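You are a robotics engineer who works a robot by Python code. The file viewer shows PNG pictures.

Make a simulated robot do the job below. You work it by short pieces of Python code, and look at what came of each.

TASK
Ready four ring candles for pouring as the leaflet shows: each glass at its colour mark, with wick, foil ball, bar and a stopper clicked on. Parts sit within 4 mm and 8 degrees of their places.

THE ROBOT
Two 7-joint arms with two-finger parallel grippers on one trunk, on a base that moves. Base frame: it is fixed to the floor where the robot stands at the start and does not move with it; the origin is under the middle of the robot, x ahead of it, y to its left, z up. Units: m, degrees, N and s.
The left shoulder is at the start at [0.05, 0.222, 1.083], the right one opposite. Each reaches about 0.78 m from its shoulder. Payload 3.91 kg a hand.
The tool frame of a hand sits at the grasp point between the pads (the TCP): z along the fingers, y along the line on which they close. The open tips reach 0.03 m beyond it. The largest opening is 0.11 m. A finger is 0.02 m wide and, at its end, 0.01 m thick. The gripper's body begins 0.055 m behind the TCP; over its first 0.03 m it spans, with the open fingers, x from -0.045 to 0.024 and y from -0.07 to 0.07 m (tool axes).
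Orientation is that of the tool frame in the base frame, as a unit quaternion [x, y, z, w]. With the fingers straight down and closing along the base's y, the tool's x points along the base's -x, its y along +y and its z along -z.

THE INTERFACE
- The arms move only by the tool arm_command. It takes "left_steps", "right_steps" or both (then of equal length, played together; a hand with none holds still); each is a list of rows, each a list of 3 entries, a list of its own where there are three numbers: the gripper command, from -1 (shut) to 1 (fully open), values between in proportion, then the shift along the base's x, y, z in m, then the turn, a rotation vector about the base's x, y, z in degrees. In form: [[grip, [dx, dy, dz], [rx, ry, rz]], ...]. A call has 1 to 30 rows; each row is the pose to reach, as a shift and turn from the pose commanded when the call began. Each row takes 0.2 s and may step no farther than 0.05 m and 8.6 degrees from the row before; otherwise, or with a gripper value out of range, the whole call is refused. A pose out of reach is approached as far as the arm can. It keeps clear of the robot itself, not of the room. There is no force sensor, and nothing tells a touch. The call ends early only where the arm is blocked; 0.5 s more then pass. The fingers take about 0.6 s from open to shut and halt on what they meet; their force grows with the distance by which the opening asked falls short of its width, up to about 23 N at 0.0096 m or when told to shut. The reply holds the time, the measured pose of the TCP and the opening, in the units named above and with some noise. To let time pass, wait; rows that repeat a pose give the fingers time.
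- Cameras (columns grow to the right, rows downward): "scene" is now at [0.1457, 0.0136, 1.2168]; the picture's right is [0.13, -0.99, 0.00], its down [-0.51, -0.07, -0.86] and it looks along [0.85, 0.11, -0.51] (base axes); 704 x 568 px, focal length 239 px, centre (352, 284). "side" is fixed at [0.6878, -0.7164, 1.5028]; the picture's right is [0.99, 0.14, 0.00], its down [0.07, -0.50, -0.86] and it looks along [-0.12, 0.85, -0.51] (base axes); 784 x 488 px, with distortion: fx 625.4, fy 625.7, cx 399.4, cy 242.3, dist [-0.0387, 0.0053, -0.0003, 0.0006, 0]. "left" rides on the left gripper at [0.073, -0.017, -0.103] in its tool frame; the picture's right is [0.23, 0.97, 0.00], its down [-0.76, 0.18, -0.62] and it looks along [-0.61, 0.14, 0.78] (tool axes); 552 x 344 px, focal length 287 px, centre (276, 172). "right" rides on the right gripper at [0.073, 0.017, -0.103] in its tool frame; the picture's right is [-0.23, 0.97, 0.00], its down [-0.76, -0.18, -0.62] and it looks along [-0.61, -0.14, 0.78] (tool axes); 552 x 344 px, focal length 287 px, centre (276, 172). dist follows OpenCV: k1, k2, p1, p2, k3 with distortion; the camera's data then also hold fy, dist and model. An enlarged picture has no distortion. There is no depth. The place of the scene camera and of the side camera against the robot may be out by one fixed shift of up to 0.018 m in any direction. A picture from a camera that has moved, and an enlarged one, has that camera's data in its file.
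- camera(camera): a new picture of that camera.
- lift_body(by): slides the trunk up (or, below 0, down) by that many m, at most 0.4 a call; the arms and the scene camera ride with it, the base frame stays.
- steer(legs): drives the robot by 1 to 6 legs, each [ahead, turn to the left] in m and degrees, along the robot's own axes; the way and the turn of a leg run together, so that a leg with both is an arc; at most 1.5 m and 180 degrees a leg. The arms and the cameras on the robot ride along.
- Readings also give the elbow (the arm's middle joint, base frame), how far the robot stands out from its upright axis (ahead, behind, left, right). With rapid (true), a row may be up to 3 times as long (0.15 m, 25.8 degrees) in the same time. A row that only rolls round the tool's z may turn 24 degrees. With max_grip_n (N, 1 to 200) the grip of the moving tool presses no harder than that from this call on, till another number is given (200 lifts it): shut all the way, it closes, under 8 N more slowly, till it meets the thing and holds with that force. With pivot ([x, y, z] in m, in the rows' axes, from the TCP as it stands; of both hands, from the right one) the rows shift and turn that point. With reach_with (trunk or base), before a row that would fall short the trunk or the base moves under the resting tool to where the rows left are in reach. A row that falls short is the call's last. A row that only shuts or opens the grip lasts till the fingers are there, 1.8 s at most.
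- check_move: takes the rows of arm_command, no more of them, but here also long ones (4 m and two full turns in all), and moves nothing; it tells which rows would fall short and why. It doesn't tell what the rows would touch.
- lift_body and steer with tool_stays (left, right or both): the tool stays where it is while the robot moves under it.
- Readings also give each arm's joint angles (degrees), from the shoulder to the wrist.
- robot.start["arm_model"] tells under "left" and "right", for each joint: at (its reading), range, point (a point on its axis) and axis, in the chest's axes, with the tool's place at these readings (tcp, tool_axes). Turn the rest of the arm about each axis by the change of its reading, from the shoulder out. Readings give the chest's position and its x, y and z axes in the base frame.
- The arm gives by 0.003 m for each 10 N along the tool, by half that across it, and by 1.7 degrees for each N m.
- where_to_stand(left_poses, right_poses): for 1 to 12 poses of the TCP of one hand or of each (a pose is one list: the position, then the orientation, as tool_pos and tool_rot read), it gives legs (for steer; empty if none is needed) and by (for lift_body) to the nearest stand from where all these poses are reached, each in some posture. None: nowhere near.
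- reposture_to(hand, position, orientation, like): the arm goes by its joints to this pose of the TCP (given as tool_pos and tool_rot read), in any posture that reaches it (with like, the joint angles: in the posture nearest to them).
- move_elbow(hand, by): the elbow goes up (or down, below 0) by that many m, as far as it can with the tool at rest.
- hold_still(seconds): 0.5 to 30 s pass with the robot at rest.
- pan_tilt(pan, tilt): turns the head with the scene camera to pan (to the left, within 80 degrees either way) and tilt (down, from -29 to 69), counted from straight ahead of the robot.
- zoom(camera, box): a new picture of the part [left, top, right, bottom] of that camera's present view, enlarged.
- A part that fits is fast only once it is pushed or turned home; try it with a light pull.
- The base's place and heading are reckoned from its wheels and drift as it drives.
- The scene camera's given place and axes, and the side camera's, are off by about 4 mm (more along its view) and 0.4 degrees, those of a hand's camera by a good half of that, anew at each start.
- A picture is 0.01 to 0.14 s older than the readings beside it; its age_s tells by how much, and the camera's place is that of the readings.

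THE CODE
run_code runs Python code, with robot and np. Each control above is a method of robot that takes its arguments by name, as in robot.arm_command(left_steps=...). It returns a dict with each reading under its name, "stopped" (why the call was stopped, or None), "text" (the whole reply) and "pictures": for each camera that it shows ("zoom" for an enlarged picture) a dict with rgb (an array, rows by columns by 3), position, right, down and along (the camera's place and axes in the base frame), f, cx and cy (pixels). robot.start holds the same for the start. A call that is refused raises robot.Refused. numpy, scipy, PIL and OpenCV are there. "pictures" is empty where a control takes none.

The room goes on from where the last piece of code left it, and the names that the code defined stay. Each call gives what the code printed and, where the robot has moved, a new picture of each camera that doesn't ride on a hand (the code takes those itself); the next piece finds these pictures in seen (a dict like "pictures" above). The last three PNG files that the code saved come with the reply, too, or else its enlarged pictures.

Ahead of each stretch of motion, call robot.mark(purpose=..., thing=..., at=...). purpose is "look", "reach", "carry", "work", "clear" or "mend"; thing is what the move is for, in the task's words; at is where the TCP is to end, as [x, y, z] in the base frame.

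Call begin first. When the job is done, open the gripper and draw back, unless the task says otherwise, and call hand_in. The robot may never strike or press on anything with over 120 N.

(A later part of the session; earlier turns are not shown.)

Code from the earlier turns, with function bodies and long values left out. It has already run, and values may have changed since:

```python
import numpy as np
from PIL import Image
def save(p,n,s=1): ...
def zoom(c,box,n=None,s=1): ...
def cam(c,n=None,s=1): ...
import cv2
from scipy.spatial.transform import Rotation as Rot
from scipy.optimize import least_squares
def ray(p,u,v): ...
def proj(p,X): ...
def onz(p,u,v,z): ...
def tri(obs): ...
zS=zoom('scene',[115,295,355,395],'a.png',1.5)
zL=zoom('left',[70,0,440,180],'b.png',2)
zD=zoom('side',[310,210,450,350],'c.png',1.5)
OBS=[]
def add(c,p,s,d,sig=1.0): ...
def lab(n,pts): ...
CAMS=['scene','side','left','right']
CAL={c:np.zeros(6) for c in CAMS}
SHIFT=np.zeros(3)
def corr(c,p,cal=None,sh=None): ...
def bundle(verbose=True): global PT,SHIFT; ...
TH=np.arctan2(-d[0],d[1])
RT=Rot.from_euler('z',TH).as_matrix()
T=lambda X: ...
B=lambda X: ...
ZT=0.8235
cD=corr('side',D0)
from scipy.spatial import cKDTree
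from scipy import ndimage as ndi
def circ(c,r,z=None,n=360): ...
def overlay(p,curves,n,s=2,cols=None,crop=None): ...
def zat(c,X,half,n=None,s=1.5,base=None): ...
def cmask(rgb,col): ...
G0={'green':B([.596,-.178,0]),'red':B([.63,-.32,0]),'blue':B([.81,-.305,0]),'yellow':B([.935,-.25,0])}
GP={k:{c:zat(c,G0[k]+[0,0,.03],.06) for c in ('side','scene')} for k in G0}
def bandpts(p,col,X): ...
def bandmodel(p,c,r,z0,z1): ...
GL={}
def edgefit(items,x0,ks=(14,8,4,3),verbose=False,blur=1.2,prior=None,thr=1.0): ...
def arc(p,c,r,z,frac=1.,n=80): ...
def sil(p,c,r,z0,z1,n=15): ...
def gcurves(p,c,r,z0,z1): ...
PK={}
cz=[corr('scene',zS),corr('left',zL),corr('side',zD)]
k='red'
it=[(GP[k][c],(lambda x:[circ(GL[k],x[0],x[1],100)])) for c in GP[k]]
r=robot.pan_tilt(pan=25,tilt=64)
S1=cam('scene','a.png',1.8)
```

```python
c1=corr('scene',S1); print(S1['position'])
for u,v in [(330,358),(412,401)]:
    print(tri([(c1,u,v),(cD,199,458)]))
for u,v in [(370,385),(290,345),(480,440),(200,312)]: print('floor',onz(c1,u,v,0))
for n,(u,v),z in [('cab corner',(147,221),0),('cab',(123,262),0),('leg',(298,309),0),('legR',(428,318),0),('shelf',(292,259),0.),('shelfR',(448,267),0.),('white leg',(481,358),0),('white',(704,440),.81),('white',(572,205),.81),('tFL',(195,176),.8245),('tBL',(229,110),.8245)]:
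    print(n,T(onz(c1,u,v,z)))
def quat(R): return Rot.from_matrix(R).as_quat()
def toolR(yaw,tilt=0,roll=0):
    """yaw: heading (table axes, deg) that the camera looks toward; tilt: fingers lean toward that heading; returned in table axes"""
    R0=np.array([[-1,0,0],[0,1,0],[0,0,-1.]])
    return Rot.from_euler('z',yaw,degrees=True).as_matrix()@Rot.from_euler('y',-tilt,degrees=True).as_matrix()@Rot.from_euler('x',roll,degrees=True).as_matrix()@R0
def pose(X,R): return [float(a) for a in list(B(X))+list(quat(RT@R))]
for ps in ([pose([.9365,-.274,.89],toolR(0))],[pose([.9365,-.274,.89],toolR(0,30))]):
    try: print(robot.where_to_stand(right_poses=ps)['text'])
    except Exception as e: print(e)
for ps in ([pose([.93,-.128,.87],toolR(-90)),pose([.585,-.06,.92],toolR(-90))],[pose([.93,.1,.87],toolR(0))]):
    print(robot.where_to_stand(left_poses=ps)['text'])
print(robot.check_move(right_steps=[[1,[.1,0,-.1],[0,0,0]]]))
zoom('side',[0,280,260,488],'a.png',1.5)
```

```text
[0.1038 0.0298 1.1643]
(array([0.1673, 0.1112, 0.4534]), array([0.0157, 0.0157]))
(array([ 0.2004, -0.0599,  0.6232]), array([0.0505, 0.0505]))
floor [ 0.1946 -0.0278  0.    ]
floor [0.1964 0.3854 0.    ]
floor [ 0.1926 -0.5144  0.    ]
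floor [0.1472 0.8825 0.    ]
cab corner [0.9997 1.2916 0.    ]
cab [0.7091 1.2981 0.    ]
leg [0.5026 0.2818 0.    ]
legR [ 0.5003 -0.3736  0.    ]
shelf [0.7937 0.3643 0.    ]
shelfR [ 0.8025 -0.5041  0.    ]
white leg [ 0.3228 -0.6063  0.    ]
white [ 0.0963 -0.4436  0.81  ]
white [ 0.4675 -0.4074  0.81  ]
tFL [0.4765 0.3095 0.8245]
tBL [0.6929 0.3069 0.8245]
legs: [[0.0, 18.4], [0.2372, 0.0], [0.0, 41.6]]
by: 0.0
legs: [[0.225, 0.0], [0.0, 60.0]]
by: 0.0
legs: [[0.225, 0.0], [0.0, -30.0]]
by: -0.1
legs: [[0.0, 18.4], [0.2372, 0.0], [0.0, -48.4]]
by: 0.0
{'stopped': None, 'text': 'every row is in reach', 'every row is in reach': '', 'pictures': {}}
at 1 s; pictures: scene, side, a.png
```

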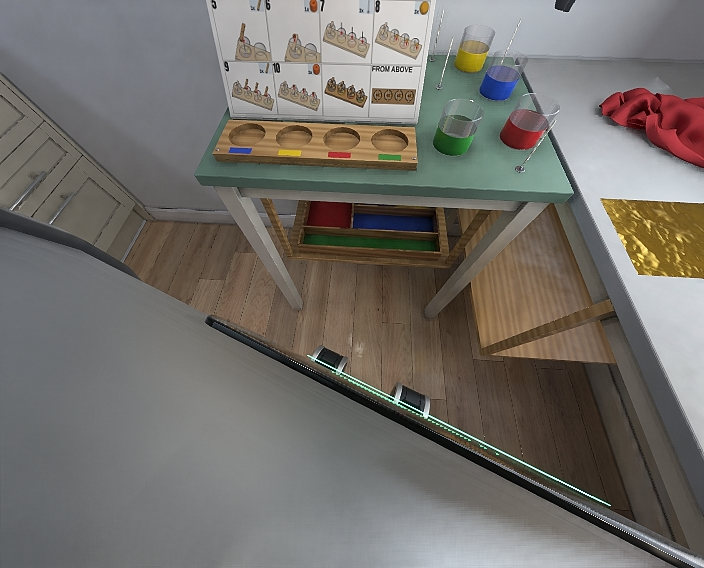

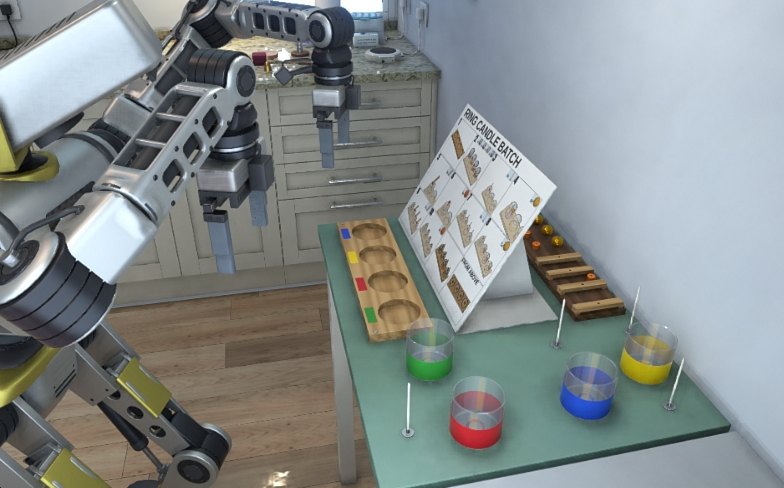

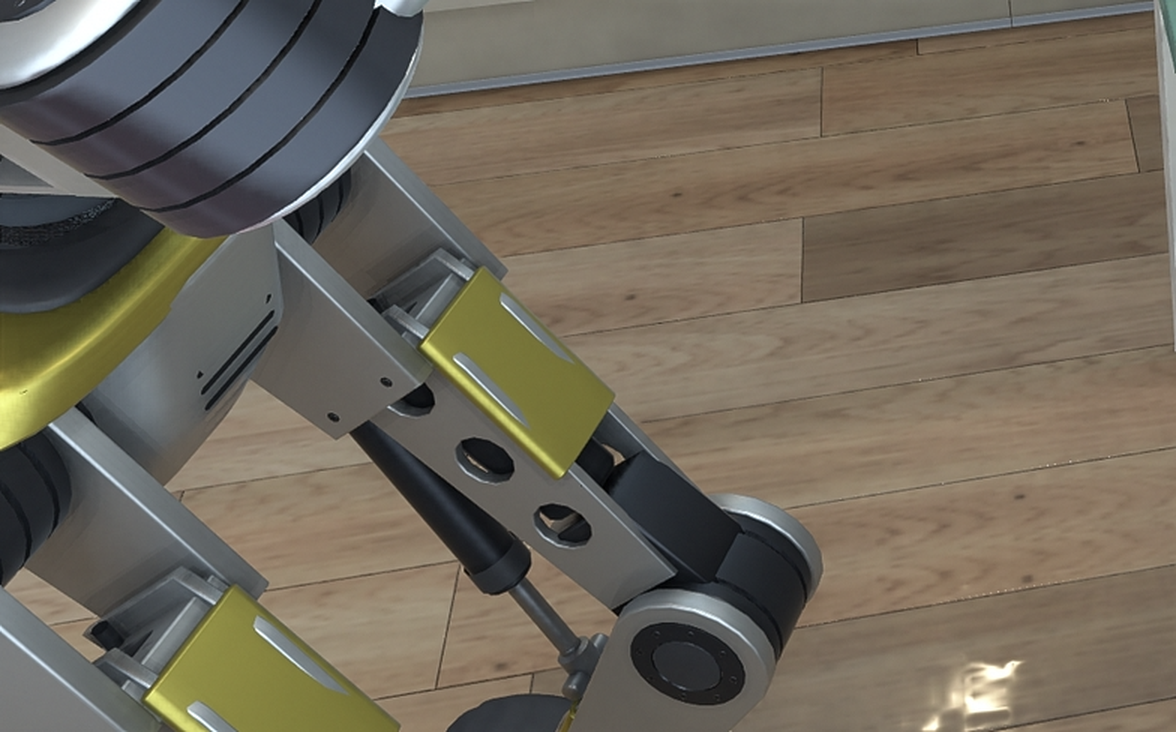

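```python
from scipy.spatial.transform import Slerp
AM=robot.start['arm_model']
def fk(h,q):
    m=AM[h];R=np.eye(3);t=np.zeros(3);P=[];AX=[]
    for a,p,q0,qi in zip(m['axis'],m['point'],m['at'],q):
        a=np.array(a)/np.linalg.norm(a);p=np.array(p);P.append(R@p+t);AX.append(R@a)
        Ri=Rot.from_rotvec(a*np.radians(qi-q0)).as_matrix(); t=R@(p-Ri@p)+t; R=R@Ri
    return R@np.array(m['tcp'])+t, R@np.array(m['tool_axes']).T, np.array(P), np.array(AX)
def Rz(d): return Rot.from_euler('z',d,degrees=True).as_matrix()
def elbow_at(h,X,R,sw):
    S=np.array(AM[h]['point'][1]);W=X-R[:,2]*.19;a,b=.298,.2887;d=np.linalg.norm(W-S)
    if d>a+b-1e-4: return None
    e=(W-S)/d;l=(a*a-b*b+d*d)/(2*d);r=np.sqrt(max(0,a*a-l*l));up=np.array([0,0,1.])-e*e[2];up/=np.linalg.norm(up)
    out=np.cross(e,up)*(1 if h=='right' else -1)
    return S+e*l+r*(np.cos(np.radians(sw))*up+np.sin(np.radians(sw))*out)
def swivel(h,q):
    X,R,P,_=fk(h,q);S,E,W=P[1],P[3],P[5];e=(W-S)/np.linalg.norm(W-S);up=np.array([0,0,1.])-e*e[2];up/=np.linalg.norm(up);out=np.cross(e,up)*(1 if h=='right' else -1)
    return np.degrees(np.arctan2((E-S)@out,(E-S)@up))
def ik(h,X,R,sw,q0):
    E=elbow_at(h,X,R,sw)
    if E is None: return None
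    def f(q):
        x,r,P,_=fk(h,q); return np.r_[x-X,.2*Rot.from_matrix(r@R.T).as_rotvec(),.3*(P[3]-E)]
    s=least_squares(f,np.array(q0,float)); return s.x if np.linalg.norm(s.fun[:6])<1e-3 else None
def inlim(h,q): rg=np.array(AM[h]['range']); return np.min(np.r_[q-rg[:,0],rg[:,1]-q])
def tochest(st,X,R): # st=(u,v,heading,zchest) in table axes
    return (np.asarray(X)-[st[0],st[1],st[3]])@Rz(st[2]), Rz(st[2]).T@R
print(swivel('right',robot.start['right_joint angles']),swivel('left',robot.start['left_joint angles']))
st=(.235,.019,30,1.235)
tg={'g green':([.605,-.191,.895],toolR(20,0)),'g red':([.634,-.335,.895],toolR(0,0)),'g blue':([.81,-.32,.895],toolR(0,0)),'g yel':([.9365,-.274,.895],toolR(0,18)),
 'p blue':([.585,.229,.9],toolR(90,0)),'p yel':([.585,.132,.9],toolR(90,18)),'p red':([.585,.035,.9],toolR(90,0)),'p green':([.585,-.063,.9],toolR(90,0)),'p green0':([.585,-.063,.9],toolR(0,0)),
 'w1':([.54,-.32,.93],toolR(0,0)),'w2':([.826,-.187,.93],toolR(0,0)),'w3':([.955,-.18,.93],toolR(0,20)),'w4':([.92,-.355,.93],toolR(-20,20))}
for k,(X,R) in tg.items():
    for sw in (40,70):
        q=ik('right',*tochest(st,X,R),sw,[70,60,-70,90,-40,70,-60])
        print(k,sw,None if q is None else (np.round(q),round(inlim('right',q))))
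o,d=ray(cD,113,484)
for y in (.15,.2,.25): print('wheel top?',o+d*(y-o[1])/d[1])
```

```text
97.46613345470404 61.78529672731193
g green 40 (array([ -27.,  112.,  -27.,  134., -119.,   38., -111.]), 10)
g green 70 (array([  84.,  100., -123.,  134., -119.,   62., -129.]), 10)
g red 40 (array([  31.,  113.,  -85.,  116.,  -93.,   35., -144.]), 28)
g red 70 (array([  88.,  119., -120.,  116., -105.,   61., -149.]), 23)
g blue 40 (array([ 132.,   72., -182.,   79.,  -60.,   45., -166.]), -35)
g blue 70 (array([  38.,   87.,  -64.,   79.,  -87.,   63., -160.]), 12)
g yel 40 (array([ 101.,   62., -152.,   59.,  -57.,   34., -166.]), -5)
g yel 70 (array([  71.,   71.,  -98.,   59.,  -89.,   48., -159.]), 13)
p blue 40 (array([ 105.,   -5., -139.,   88.,  -65.,   42., -165.]), 7)
p blue 70 (array([  89.,    7., -117.,   88.,  -90.,   63., -159.]), 13)
p yel 40 (array([ 110.,   16., -149.,  119.,   55.,  -23., -299.]), -127)
p yel 70 (array([  91.,   34., -124.,  119., -119.,   45., -144.]), 23)
p red 40 (array([ 113.,   22., -152.,  125., -103.,   36., -142.]), -5)
p red 70 (array([  93.,   42., -126.,  125., -110.,   61., -152.]), 19)
p green 40 (array([ 118.,   42., -165.,  136., -120.,   38., -145.]), -18)
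p green 70 (array([  94.,   65., -133.,  136., -119.,   63., -163.]), 8)
p green0 40 (array([ 118.,   42., -165.,  136., -120.,   38.,  -55.]), -18)
p green0 70 (array([  94.,   65., -132.,  136., -119.,   63.,  -73.]), 8)
w1 40 (array([  45.,  129., -102.,  136., -108.,   37., -137.]), 8)
w1 70 (array([  83.,  139., -118.,  136., -111.,   64., -149.]), 8)
w2 40 (array([ 125.,   57., -170.,   87.,  -60.,   46., -146.]), -23)
w2 70 (array([  98.,   74., -122.,   87.,  -86.,   66., -139.]), 25)
w3 40 (array([ 107.,   52., -154.,   64.,  -65.,   35., -148.]), -7)
w3 70 (array([  86.,   63., -110.,   64.,  -94.,   51., -144.]), 28)
w4 40 (array([ 119.,   69., -168.,   63.,  -65.,   35., -146.]), -21)
w4 70 (array([  77.,   80., -102.,   63.,  -94.,   51., -142.]), 30)
wheel top? [-0.117   0.15    0.2521]
wheel top? [-0.1634  0.2     0.1809]
wheel top? [-0.2098  0.25    0.1096]
at 1 s; pictures: none, as the robot has not moved
```

```python
LAST={}
def upd(r):
    global LAST
    LAST={k:v for k,v in r.items() if k!='pictures'}; return r
def brief(h='right'):
    r=LAST; X,R=tool(h)
    print('t',r['t'],'stop',r['stopped'],h,'X',X,'grip',r[h+'_grip_width'],'q',r[h+'_joint angles'],'sw %.0f'%swivel(h,r[h+'_joint angles']),'elb',W2T(r[h+'_elbow']),'chest z',r['chest position'][2])
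ODO=np.zeros(4) # dx,dy,dz,dtheta(rad): reported -> world
def odoR(o=None): o=ODO if o is None else o; return Rot.from_euler('z',o[3]).as_matrix()
def W2T(X): return T(odoR()@np.array(X)+ODO[:3])
def tool(h='right'):
    return W2T(LAST[h+'_tool_pos']), RT.T@odoR()@Rot.from_quat(LAST[h+'_tool_rot']).as_matrix()
robot.mark(purpose='reach',thing='blue glass',at=[float(a) for a in GL['blue']+[0,0,.07]])
upd(robot.lift_body(by=0.15))
r=upd(robot.steer(legs=[[0.244,51]])); print(r['text'])
r=upd(robot.pan_tilt(pan=-30,tilt=50))
brief()
```

```text
t: 6.8
left_tool_pos: [0.262, 0.621, 1.2466]
left_tool_rot: [-0.423, 0.906, 0.0, 0.001]
left_grip_width: 0.1101
left_joint angles: [-29.6, 135.8, 41.1, 91.0, 128.6, -90.9, 28.9]
left_elbow: [-0.0011, 0.5029, 1.4212]
right_tool_pos: [0.5168, 0.3619, 1.2618]
right_tool_rot: [-0.423, 0.906, 0.0, 0.0]
right_grip_width: 0.1101
right_joint angles: [107.2, 21.6, -69.9, 91.0, -71.8, 115.2, -103.5]
right_elbow: [0.6567, 0.1441, 1.3243]
trunk travel left (down, up): [-0.475, 0.007]
robot x, y, heading: [0.2101, 0.0988, 50.0]
stands out: [0.479, 0.293, 0.495, 0.382]
chest position: [0.2086, 0.0994, 1.2328]
chest axes: [[0.6426, 0.7662, -0.0001], [-0.7662, 0.6426, -0.0003], [-0.0001, 0.0003, 1.0]]
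head pan, tilt: [25.0, 64.0]
t 8.4 stop None right X [0.6121 0.1532 1.2618] grip 0.1101 q [107.2, 21.6, -69.9, 91.0, -71.8, 115.2, -103.5] sw 98 elb [ 0.6648 -0.1     1.3243] chest z 1.2328
at 8 s; pictures: scene, side
```

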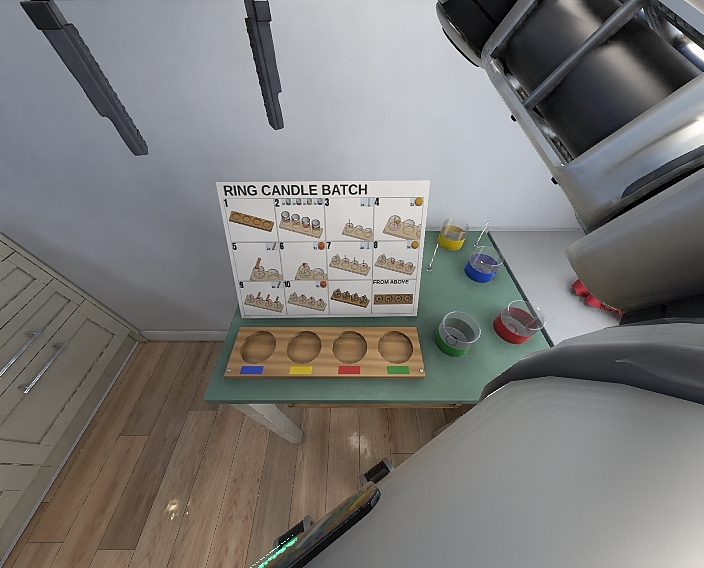

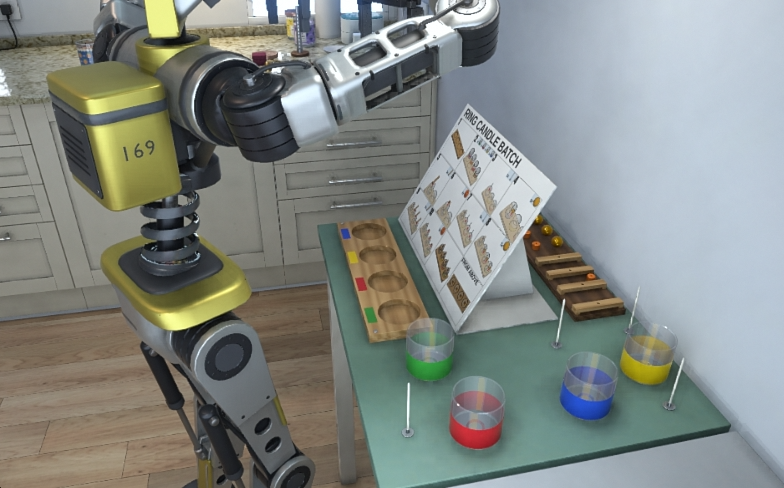

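```python
S2=cam('scene');L2=cam('left','b.png',2);R2=cam('right','c.png',2)
zoom('scene',[220,192,330,250],'a.png',1.5)
```

```text
at 8 s; pictures: b.png, c.png, a.png
```

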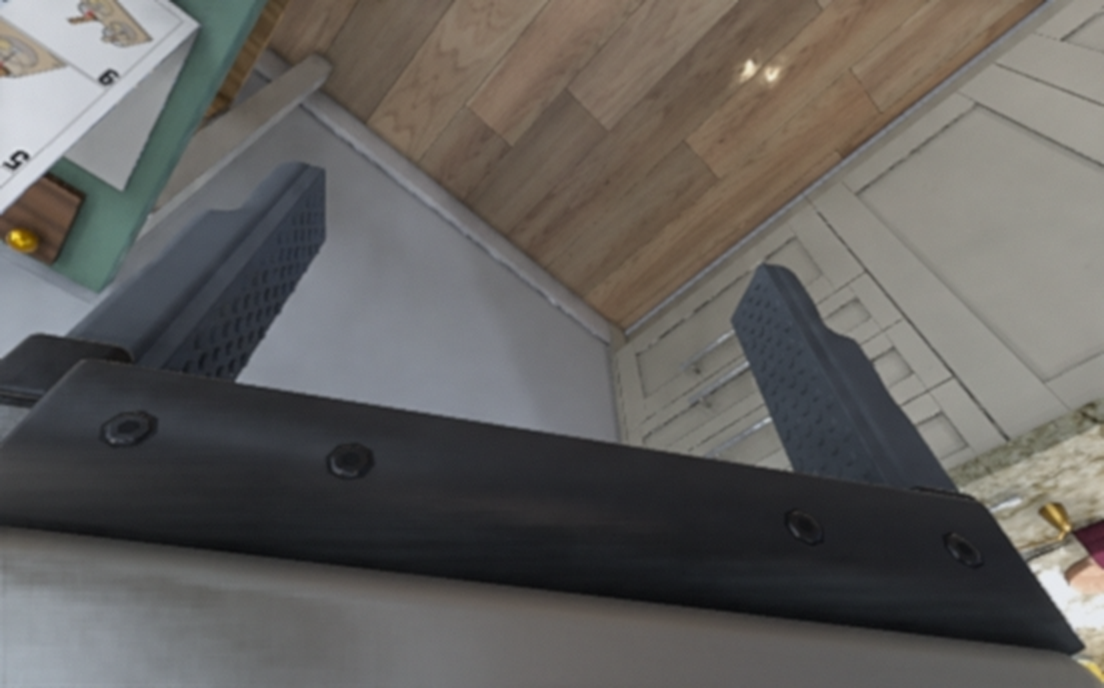

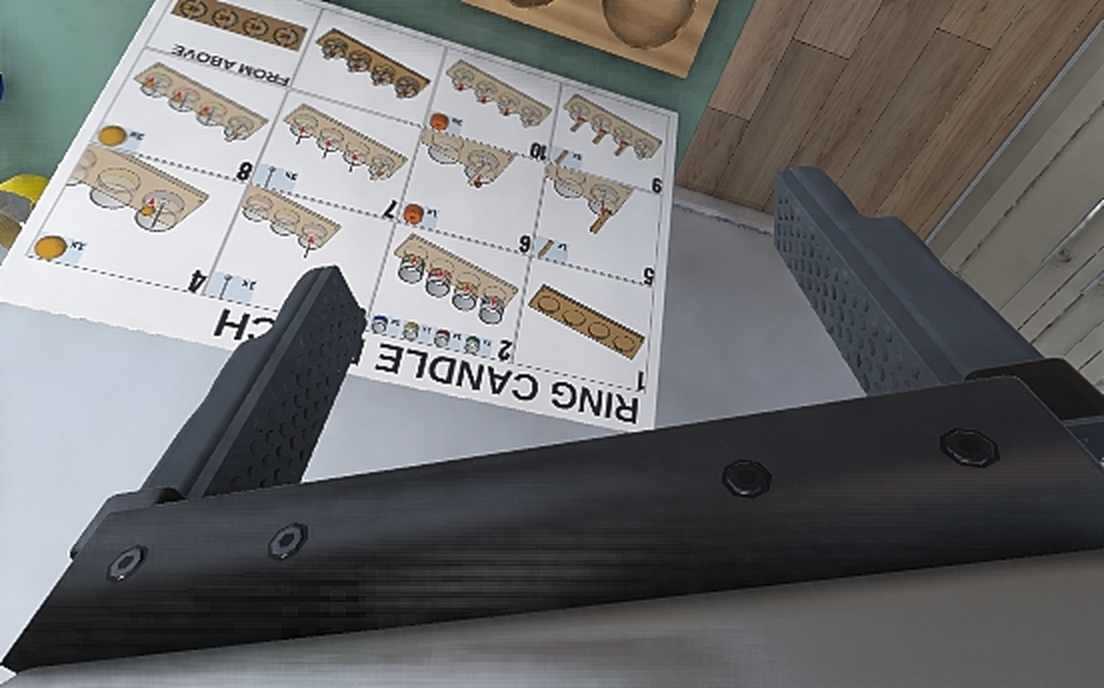

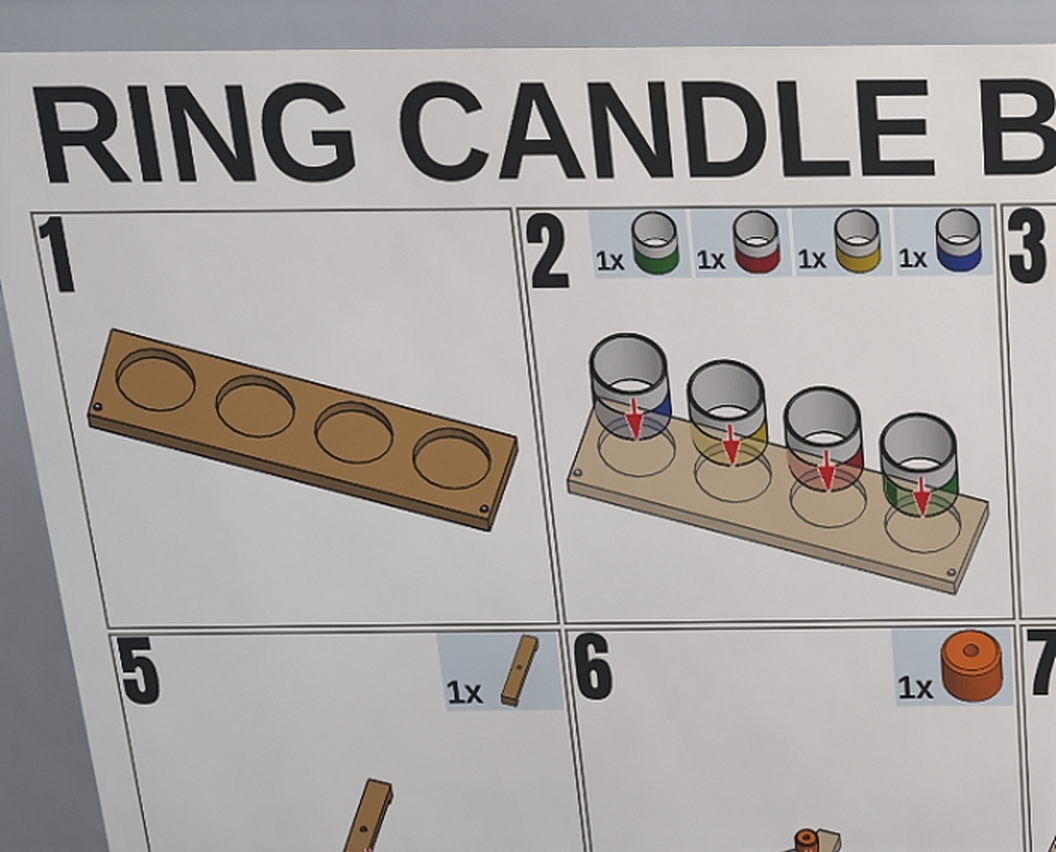

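```python
STAND=1; ODOS={0:np.zeros(4),1:np.zeros(4)}
for o in OBS: o[1]['stand']=0
SHIFT_ROBOT=False
def Wp(c,p,cal=None,sh=None,odo=None):
    """corrected picture in table axes"""
    sh=SHIFT if sh is None else sh
    if c=='scene' and SHIFT_ROBOT: sh=Rz(p.get('head',0))@sh
    q=corr(c,p,cal,sh); o=np.zeros(4) if c=='side' else (ODOS[p['stand']] if odo is None else odo); M=RT.T@odoR(o)
    q['position']=M@q['position']+RT.T@o[:3]
    for k in('right','down','along'): q[k]=M@q[k]
    q['cam']=c; q['raw']=p; return q
def tag(p): p['stand']=STAND; p['head']=LAST['robot x, y, heading'][2]; return p
def shot(c,n=None,s=1): return Wp(c,tag(cam(c,n,s)))
def zat(c,X,half,n=None,s=1.5,base=None):
    q=shot(c) if base is None else base
    u,v=proj(q,X)[0]; h=half*q['f']/((np.asarray(X)-q['position'])@q['along'])
    H,W=q['rgb'].shape[:2]; h=max(h,H/12.); w=h*W/H
    w=min(w,W/2);h=min(h,H/2); u=np.clip(u,w,W-w);v=np.clip(v,h,H-h)
    return Wp(c,tag(zoom(c,[u-w,v-h,u+w,v+h],n,s)))
PT={k:T(v) for k,v in PT.items()}; PK={k:T(v) for k,v in PK.items()}; GL={k:T(v) for k,v in GL.items()}
def seg(a,b,n=14,m=.12): return np.asarray(a)+np.linspace(m,1-m,n)[:,None]*(np.asarray(b)-np.asarray(a))
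def addq(p,d,sig=1.):
    q={a:b for a,b in p['raw'].items() if a!='rgb'}
    for k,(u,v) in d.items(): OBS.append((p['cam'],q,k,u,v,sig))
def labelfit(p,n,ks=(14,7,3,2)):
    ids=[n+x for x in('FL','FR','BR','BL')]; Q=np.array([PT[i] for i in ids])
    if (proj(p,Q)<4).any() or (proj(p,Q)>np.array(p['rgb'].shape[1::-1])-4).any(): return None,9
    mk=lambda Q:[seg(Q[i],Q[(i+1)%4]) for i in range(4)]
    x,e=edgefit([(p,lambda x:mk(Q+[x[0],x[1],0]))],[0,0],ks=ks[:2])
    x,e=edgefit([(p,lambda x:mk(np.c_[x.reshape(4,2),Q[:,2]]))],(Q[:,:2]+x).ravel(),ks=ks[2:])
    Q2=np.c_[x.reshape(4,2),Q[:,2]]; d=Q2-Q
    return dict(zip(ids,proj(p,Q2))),np.abs(d-d.mean(0)).max()*1000
def bundle(verbose=True,free=None):
    global SHIFT,PT,ODO
    ids=sorted({o[2] for o in OBS if o[2] in PT or len({(q[0],tuple(np.round(q[1]['position'],2))) for q in OBS if q[2]==o[2]})>1})
    ob=[o for o in OBS if o[2] in ids]; sts=sorted({o[1]['stand'] for o in ob if o[0]!='side'}-{0})
    X0=np.array([PT[k] if k in PT else tri([(Wp(o[0],o[1]),o[3],o[4]) for o in ob if o[2]==k])[0] for k in ids])
    flat=[i for i,k in enumerate(ids) if k[0] in 'rbydg' and k[1:] in('FL','FR','BR','BL')]
    wk=[i for i,k in enumerate(ids) if k in('w1','w2','w3','w4')]
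    grp={}
    for o in ob: grp.setdefault(id(o[1]),[]).append(o)
    G=[(g[0][0],g[0][1],np.array([ids.index(o[2]) for o in g]),np.array([[o[3],o[4]] for o in g]),np.array([[o[5]] for o in g])) for g in grp.values()]
    n0=27+4*len(sts)
    def f(x):
        cal={c:x[6*i:6*i+6] for i,c in enumerate(CAMS)};sh=x[24:27];X=x[n0:].reshape(-1,3);r=[]
        od={0:np.zeros(4),**{s:x[27+4*i:31+4*i] for i,s in enumerate(sts)}}
        for c,p,ii,uv,s in G: r.append(((proj(Wp(c,p,cal[c],sh,od.get(p['stand'])),X[ii])-uv)/s).ravel())
        for c in CAMS:
            m=1 if c in('scene','side') else .55
            r+=[cal[c][:3]/(np.array([.0025,.0025,.004])*m),cal[c][3:]/(np.radians(.28)*m)]
        for s in sts: r.append(od[s]/[.05,.05,.0005,.1])
        r+=[sh/.008,(X[flat,2]-X[flat,2].mean())/.0002,(X[wk,2]-X[wk,2].mean())/.0003]
        return np.concatenate(r)
    s=least_squares(f,np.concatenate([CAL[c] for c in CAMS]+[SHIFT]+[ODOS[s] for s in sts]+[X0.ravel()]),x_scale=.001,loss='soft_l1',f_scale=1.5,max_nfev=15)
    for i,c in enumerate(CAMS): CAL[c]=s.x[6*i:6*i+6]
    for i,k in enumerate(sts): ODOS[k]=s.x[27+4*i:31+4*i]
    SHIFT=s.x[24:27]; PT.update(zip(ids,s.x[n0:].reshape(-1,3))); ODO=ODOS[STAND]
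    res=f(s.x)[:2*len(ob)].reshape(-1,2); ob=[o for g in grp.values() for o in g]
    if verbose:
        print('cost',s.cost,'rms',np.sqrt((res**2).mean()),'shift',SHIFT,'odo',ODO*1000)
        for c in CAMS: print(c,CAL[c][:3]*1000,np.degrees(CAL[c][3:]))
        for o,e in zip(ob,res):
            if np.abs(e).max()>2: print('big',o[0],o[1]['stand'],o[2],e)
base=shot('scene')
for n in 'bydg':
    p=zat('scene',PT[n+'FL'],.07,base=base); d,e=labelfit(p,n,(30,10,3,2)); print(n,e,proj(p,PT[n+'FL'])[0],d[n+'FL'])
    if e<.6: addq(p,d,1.)
pa=zat('scene',[.74,.085,.96],.2,'a.png',1.5,base=base)
pb=Wp('right',tag(zoom('right',[240,0,380,90],'b.png',2)))
pc=Wp('left',tag(zoom('left',[0,0,160,160],'c.png',2)))
for p,s in((pa,1.5),(pb,2),(pc,2)): print({k:np.round(proj(p,PT[k])[0]*s) for k in('lTL','lTR','lBL','lBR','rBL','rBR')})
```

```text
b 0.3305705352645294 [351.7431 284.0995] [364.5062 278.9664]
numpy/_core/fromnumeric.py:3860: RuntimeWarning: Mean of empty slice.
  return _methods._mean(a, axis=axis, dtype=dtype,
numpy/_core/_methods.py:144: RuntimeWarning: invalid value encountered in scalar divide
  ret = ret.dtype.type(ret / rcount)
y 611.2057155239428 [352.0829 284.2177] [362.5289 296.9615]
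d 0.5901205579636193 [352.1379 284.2363] [364.9167 289.0718]
g 0.508904619846845 [352.0876 283.9207] [366.1737 294.0172]
{'lTL': array([12., 96.]), 'lTR': array([998.,  78.]), 'lBL': array([140., 720.]), 'lBR': array([942., 697.]), 'rBL': array([132., 763.]), 'rBR': array([944., 751.])}
{'lTL': array([ 720., 1650.]), 'lTR': array([-1794.,  1175.]), 'lBL': array([797., 428.]), 'lBR': array([-1078.,  -113.]), 'rBL': array([826., 292.]), 'rBR': array([-1081.,  -322.])}
{'lTL': array([-227.,  707.]), 'lTR': array([-4237., -1007.]), 'lBL': array([444.,  57.]), 'lBR': array([-1318., -1251.]), 'rBL': array([437., -31.]), 'rBR': array([-1396., -1480.])}
at 8 s; pictures: a.png, b.png, c.png
```

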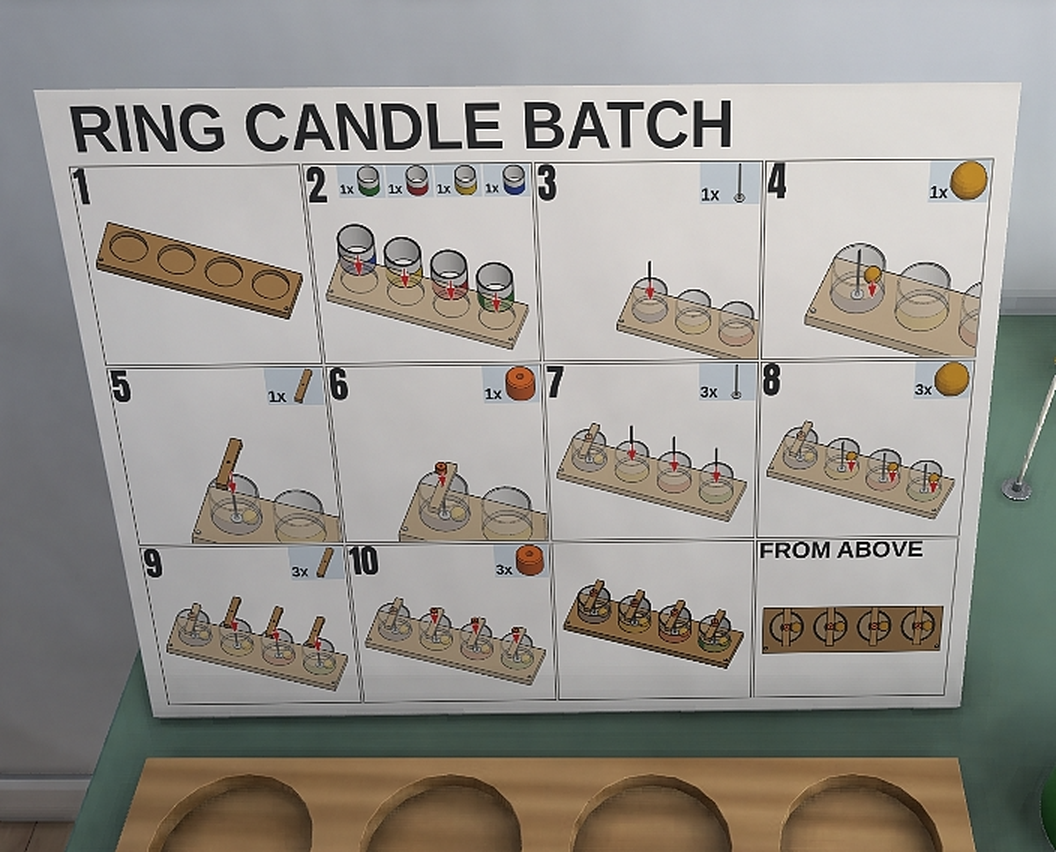

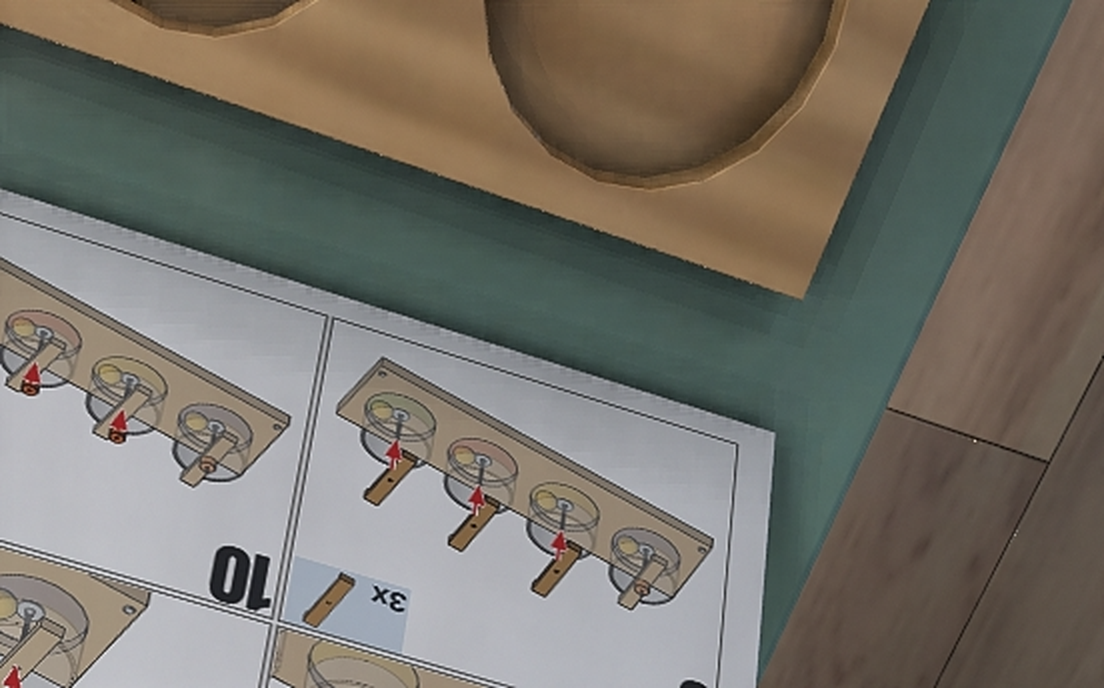

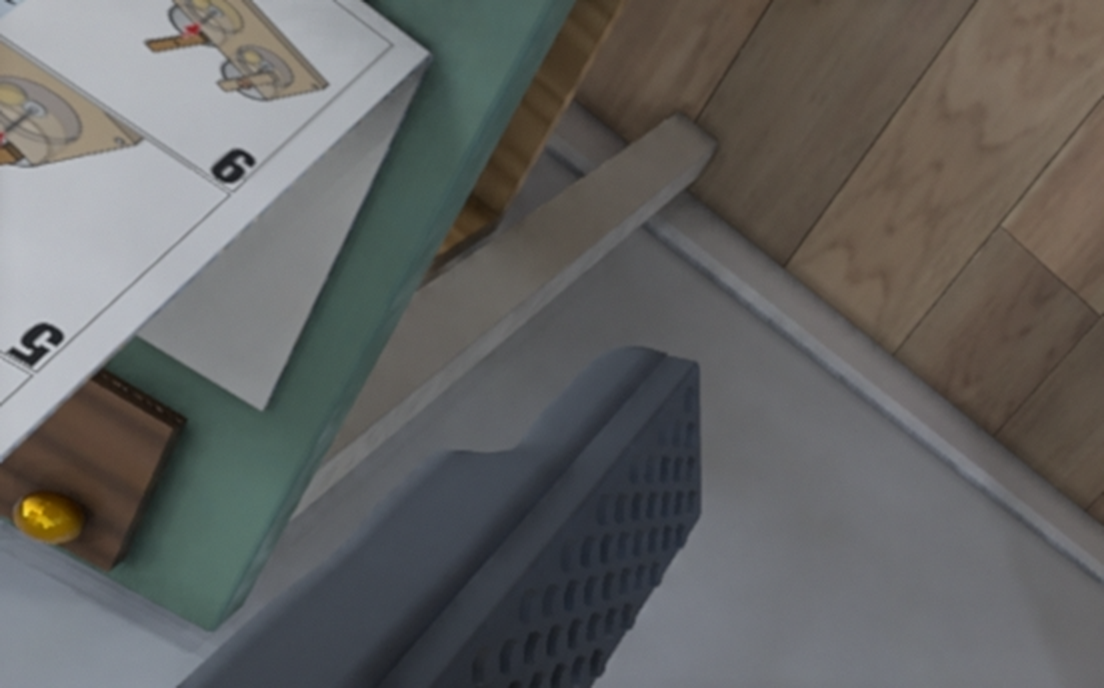

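```python
sc=lambda d,s:{k:(u/s,v/s) for k,(u,v) in d.items()}
addq(pa,sc({'lTL':(34,89),'lTR':(1022,82),'lBL':(152,716),'lBR':(961,706),'rBL':(146,758),'rBR':(959,757)},1.5))
addq(pb,sc({'rBL':(803,299),'lBL':(775,432)},2),1.5); addq(pc,sc({'lBL':(430,54)},2),1.5)
import copy
sv=(copy.deepcopy(CAL),SHIFT.copy(),copy.deepcopy(PT),copy.deepcopy(ODOS))
SHIFT_ROBOT=True; bundle()
CAL,SHIFT,PT,ODOS=copy.deepcopy(sv)
SHIFT_ROBOT=False; bundle()
pc=Wp('left',pc['raw'])
print('baseboard',onz(pc,345,95,0),onz(pc,552,260,0),'table corner',onz(pc,106.5,316,.8245),'ball4',onz(pc,24.5,258,.848),'tray',onz(pc,93,210,.8375),onz(pc,56,284,.8375))
for z in(.07,.09): print(onz(pc,325,113,z),onz(pc,552,292,z))
```

```text
cost 24.23010776014593 rms 0.35949449234131886 shift [ 0.0024 -0.0009 -0.0075] odo [ 4.0564 -6.8116 -0.4336 17.4188]
scene [5.4677 0.813  8.7856] [-0.4226  0.2221  0.1037]
side [ 0.245   1.5921 -1.8905] [ 0.2197 -0.082  -0.4688]
left [ 0.3526 -0.1691 -0.4242] [ 0.0438 -0.0164  0.1039]
right [-0.2005  0.3275  0.1333] [-0.106  -0.0078 -0.1408]
cost 26.445214538007896 rms 0.39584569776401446 shift [ 0.004  -0.0053 -0.0094] odo [ 3.5014 -2.186  -0.4096 14.5415]
scene [ 1.3807 -0.8109  6.0827] [-0.5042  0.1872  0.0962]
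side [-1.4801 -0.8699 -0.6428] [ 0.2735 -0.0259 -0.4682]
left [ 0.9066  0.0475 -1.0007] [ 0.0462 -0.0055  0.1996]
right [-0.5698  0.541  -0.3967] [-0.0338 -0.0411 -0.145 ]
baseboard [ 1.0101  0.3056 -0.    ] [1.0093 0.8654 0.    ] table corner [0.997  0.3162 0.8245] ball4 [0.9542 0.2474 0.848 ] tray [0.8723 0.2749 0.8375] [0.9762 0.2725 0.8375]
[1.0363 0.3003 0.07  ] [1.0435 0.8994 0.07  ]
[1.0265 0.3025 0.09  ] [1.0336 0.8922 0.09  ]
at 8 s; pictures: none, as the robot has not moved
```

```python
gw=lambda w: float(np.clip(w/.055-1,-1,1))
GRIP={'right':1.,'left':1.}
def plan(X0,R0,g0,wps,vmax=.045,acc=.016,vend=.008,rad=.05,wmax=8.):
    """wps: list of (X,R or None,g or None[,radius]); returns list of (X,R,g)"""
    P=[np.array(X0,float)]+[np.array(w[0],float) for w in wps]
    dense=[P[0]];mark=[0]
    def line(a,b):
        n=max(2,int(np.linalg.norm(b-a)/.001)); dense.extend(a+(b-a)*t for t in np.linspace(0,1,n+1)[1:])
    for i in range(1,len(P)):
        if i==len(P)-1: line(dense[-1],P[i]); mark.append(len(dense)-1); break
        a,b,c=P[i-1],P[i],P[i+1]; la,lc=np.linalg.norm(b-a),np.linalg.norm(c-b); r=wps[i-1][3] if len(wps[i-1])>3 else rad
        s=b+(a-b)/max(la,1e-9)*min(r,la*.5); e=b+(c-b)/max(lc,1e-9)*min(r,lc*.5); line(dense[-1],s)
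        ts=np.linspace(0,1,41)[1:]; k=len(dense); dense.extend((1-t)**2*s+2*t*(1-t)*b+t*t*e for t in ts); mark.append(k+19)
    D=np.array(dense); s=np.r_[0,np.cumsum(np.linalg.norm(np.diff(D,axis=0),axis=1))]+np.arange(len(D))*1e-9
    Rs=[(0,R0)]+[(s[m],w[1]) for m,w in zip(mark[1:],wps) if w[1] is not None]
    if Rs[-1][0]<s[-1]: Rs.append((s[-1],Rs[-1][1]))
    sl=Slerp([a for a,_ in Rs],Rot.from_matrix(np.array([b for _,b in Rs]))); RR=sl(np.clip(s,0,Rs[-1][0]))
    Gs=[(0,g0)]+[(s[m],w[2]) for m,w in zip(mark[1:],wps) if w[2] is not None]; G=np.interp(s,[a for a,_ in Gs],[b for _,b in Gs])
    da=np.degrees((RR[1:]*RR[:-1].inv()).magnitude()); m=np.r_[0,np.cumsum(np.maximum(np.diff(s),da/wmax*vmax))]; L=m[-1]
    v=np.minimum(vmax,np.minimum(np.sqrt((acc*.6)**2+2*acc*m),np.sqrt(vend**2+2*acc*.7*(L-m))))
    tt=np.r_[0,np.cumsum(np.diff(m)/(.5*(v[1:]+v[:-1])))]; n=max(1,int(np.ceil(tt[-1]))); si=np.interp(np.linspace(0,tt[-1],n+1)[1:],tt,s)
    return [(np.array([np.interp(a,s,D[:,j]) for j in range(3)]),sl(min(a,Rs[-1][0])).as_matrix(),float(np.interp(a,s,G))) for a in si]
def rowsof(h,path):
    X0,R0=tool(h); M=odoR().T@RT
    return [[g,[float(a) for a in M@(X-X0)],[float(a) for a in M@Rot.from_matrix(R@R0.T).as_rotvec(degrees=True)]] for X,R,g in path]
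def run(h,path,**kw):
    while path:
        n=len(path) if len(path)<=30 else min(30,(len(path)+1)//2)
        r=upd(robot.arm_command(**{h+'_steps':rowsof(h,path[:n])},**kw)); GRIP[h]=path[n-1][2]
        if r['stopped']: print('STOPPED',r['stopped']); return False
        path=path[n:]
    return True
def mk(h,wps,**kw): return plan(*tool(h),GRIP[h],wps,**kw)
def stand():
    c=W2T(LAST['chest position']); return (c[0],c[1],LAST['robot x, y, heading'][2]+np.degrees(ODO[3]-TH),c[2])
def d_leaf(P):
    a=PT['lBR'];e1=PT['lBL']-a;e2=PT['lTR']-a;l1,l2=np.linalg.norm(e1),np.linalg.norm(e2);e1=e1/l1;e2=e2/l2
    Q=P-a;return np.linalg.norm(Q-np.clip(Q@e1,0,l1)[:,None]*e1-np.clip(Q@e2,0,l2)[:,None]*e2,axis=1)-.005
def handpts(h,w):
    P=[];sg=1 if h=='right' else -1
    for z in np.linspace(-.055,.03,6):
        for x in(-.01,.01):
            for y in(-1,1): P.append([x,y*(w/2+(.01 if z>0 else .014)),z,0])
    for z in(-.055,-.085,-.115):
        for x in(-.045,-.01,.024):
            for y in np.linspace(-.07,.07,7): P.append([x,y,z,0])
    P+=[[.083,.02*sg,-.115,.028],[.05,.01*sg,-.135,.02],[0,0,-.135,.045],[0,0,-.16,.042],[0,0,-.19,.052]]
    return np.array(P)
def clear_hand(h,X,R,w=.11):
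    H=handpts(h,w);P=H[:,:3]@R.T+X
    return (d_leaf(P)-H[:,3]).min(),(1.02-P[:,0]-H[:,3]).min()
def clear_arm(h,st,X,R,sw):
    x,r=tochest(st,X,R);E=elbow_at(h,x,r,sw)
    if E is None: return -1,-1
    bk=lambda p:Rz(st[2])@p+[st[0],st[1],st[3]]
    S,E,Wr=bk(np.array(AM[h]['point'][1])),bk(E),X-R[:,2]*.19;t=np.linspace(0,1,15)[:,None]
    P=np.r_[S+t*(E-S),E+t*(Wr-E)];rr=np.r_[np.full(15,.055),np.linspace(.055,.043,15)];rr[14]=.068
    return (d_leaf(P)-rr).min(),(1.02-P[:,0]-rr).min()
def check(h,path,sws=(60,100),st=None):
    c=np.array([clear_hand(h,X,R,(g+1)*.055) for X,R,g in path]); o='rows %d hand leaf %.3f wall %.3f'%(len(path),*c.min(0))
    for sw in sws: o+=' | sw%d leaf %.3f wall %.3f'%(sw,*np.array([clear_arm(h,st or stand(),X,R,sw) for X,R,g in path]).min(0))
    if st is None: o+=' | '+robot.check_move(**{h+'_steps':rowsof(h,path[:30])})['text']
    print(o)
def mark(p,thing,X): robot.mark(purpose=p,thing=thing,at=[float(a) for a in odoR().T@(B(X)-ODO[:3])])
print(stand())
g=GL['blue']; Rg=toolR(-15)
path=mk('right',[([.68,-.22,1.12],None,None,.12),([g[0]-.015,g[1]+.003,1.01],Rg,gw(.097)),([g[0],g[1],.94],Rg,gw(.097))])
check('right',path)
```

```text
(np.float64(0.23275641986787624), np.float64(0.01808432903571984), np.float64(29.90231275729565), np.float64(1.2323904010071491))
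rows 17 hand leaf 0.083 wall 0.148 | sw60 leaf 0.154 wall 0.167 | sw100 leaf 0.154 wall 0.167 | every row is in reach
at 8 s; pictures: scene, side
```

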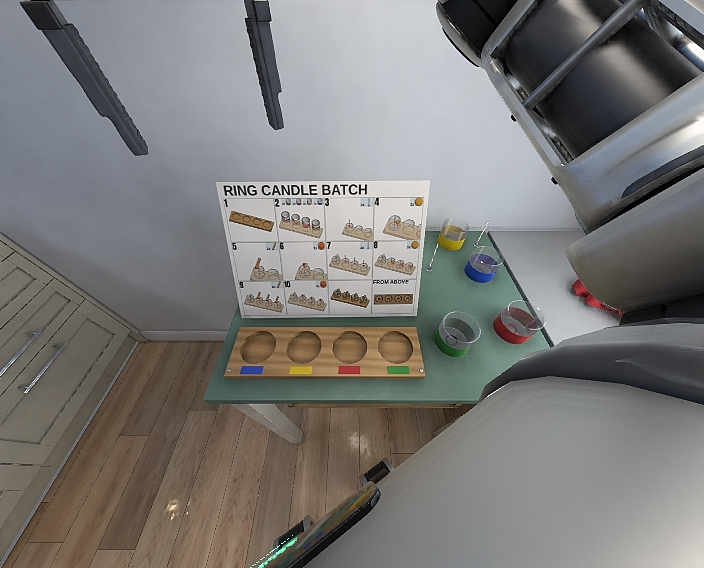

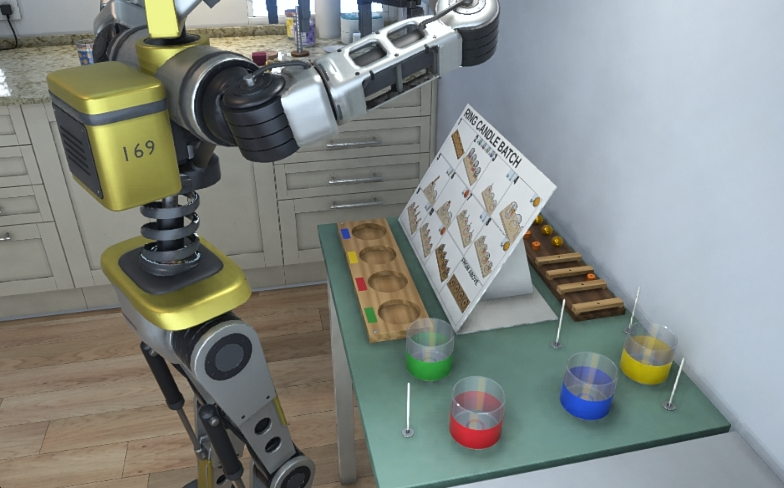

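```python
mark('reach','blue glass',[g[0],g[1],.889])
run('right',path); brief()
GR,GB0,GB1,GH=.0368,.8264-.8245,.8631-.8245,.8919-.8245
ZT=.8245
def gmodel(p,c,R=np.eye(3)):
    """c: middle of the glass's underside"""
    o=(p['position']-c)@R; q={'position':o}; z=np.zeros(3)
    return [C@R.T+c for C in [arc(q,z,GR,GB1),arc(q,z,GR,GB0,.40,40),arc(q,z,.0367,GH),arc(q,z,.0337,GH)]]
pr=shot('right'); overlay(pr,gmodel(pr,np.r_[g[:2],ZT]),'a.png',2)
X,R=tool(); 
def fingers(X,R,w): return [np.array([[x,y*w/2,z] for x,z in[(-.01,-.05),(-.01,0),(-.01,.03),(0,.03),(.01,.03),(.01,0),(.01,-.05)]])@R.T+X for y in(-1,1)]
ps=zat('side',[g[0],g[1],.91],.08); overlay(ps,gmodel(ps,np.r_[g[:2],ZT])+fingers(X,R,LAST['right_grip_width']),'b.png',1.5)
```

```text
t 12.2 stop None right X [ 0.8104 -0.3193  0.94  ] grip 0.097 q [92.0, 90.7, -111.6, 82.1, -86.9, 70.7, -144.0] sw 75 elb [ 0.551  -0.3982  1.2257] chest z 1.2317
at 12 s; pictures: scene, side, a.png, b.png
```

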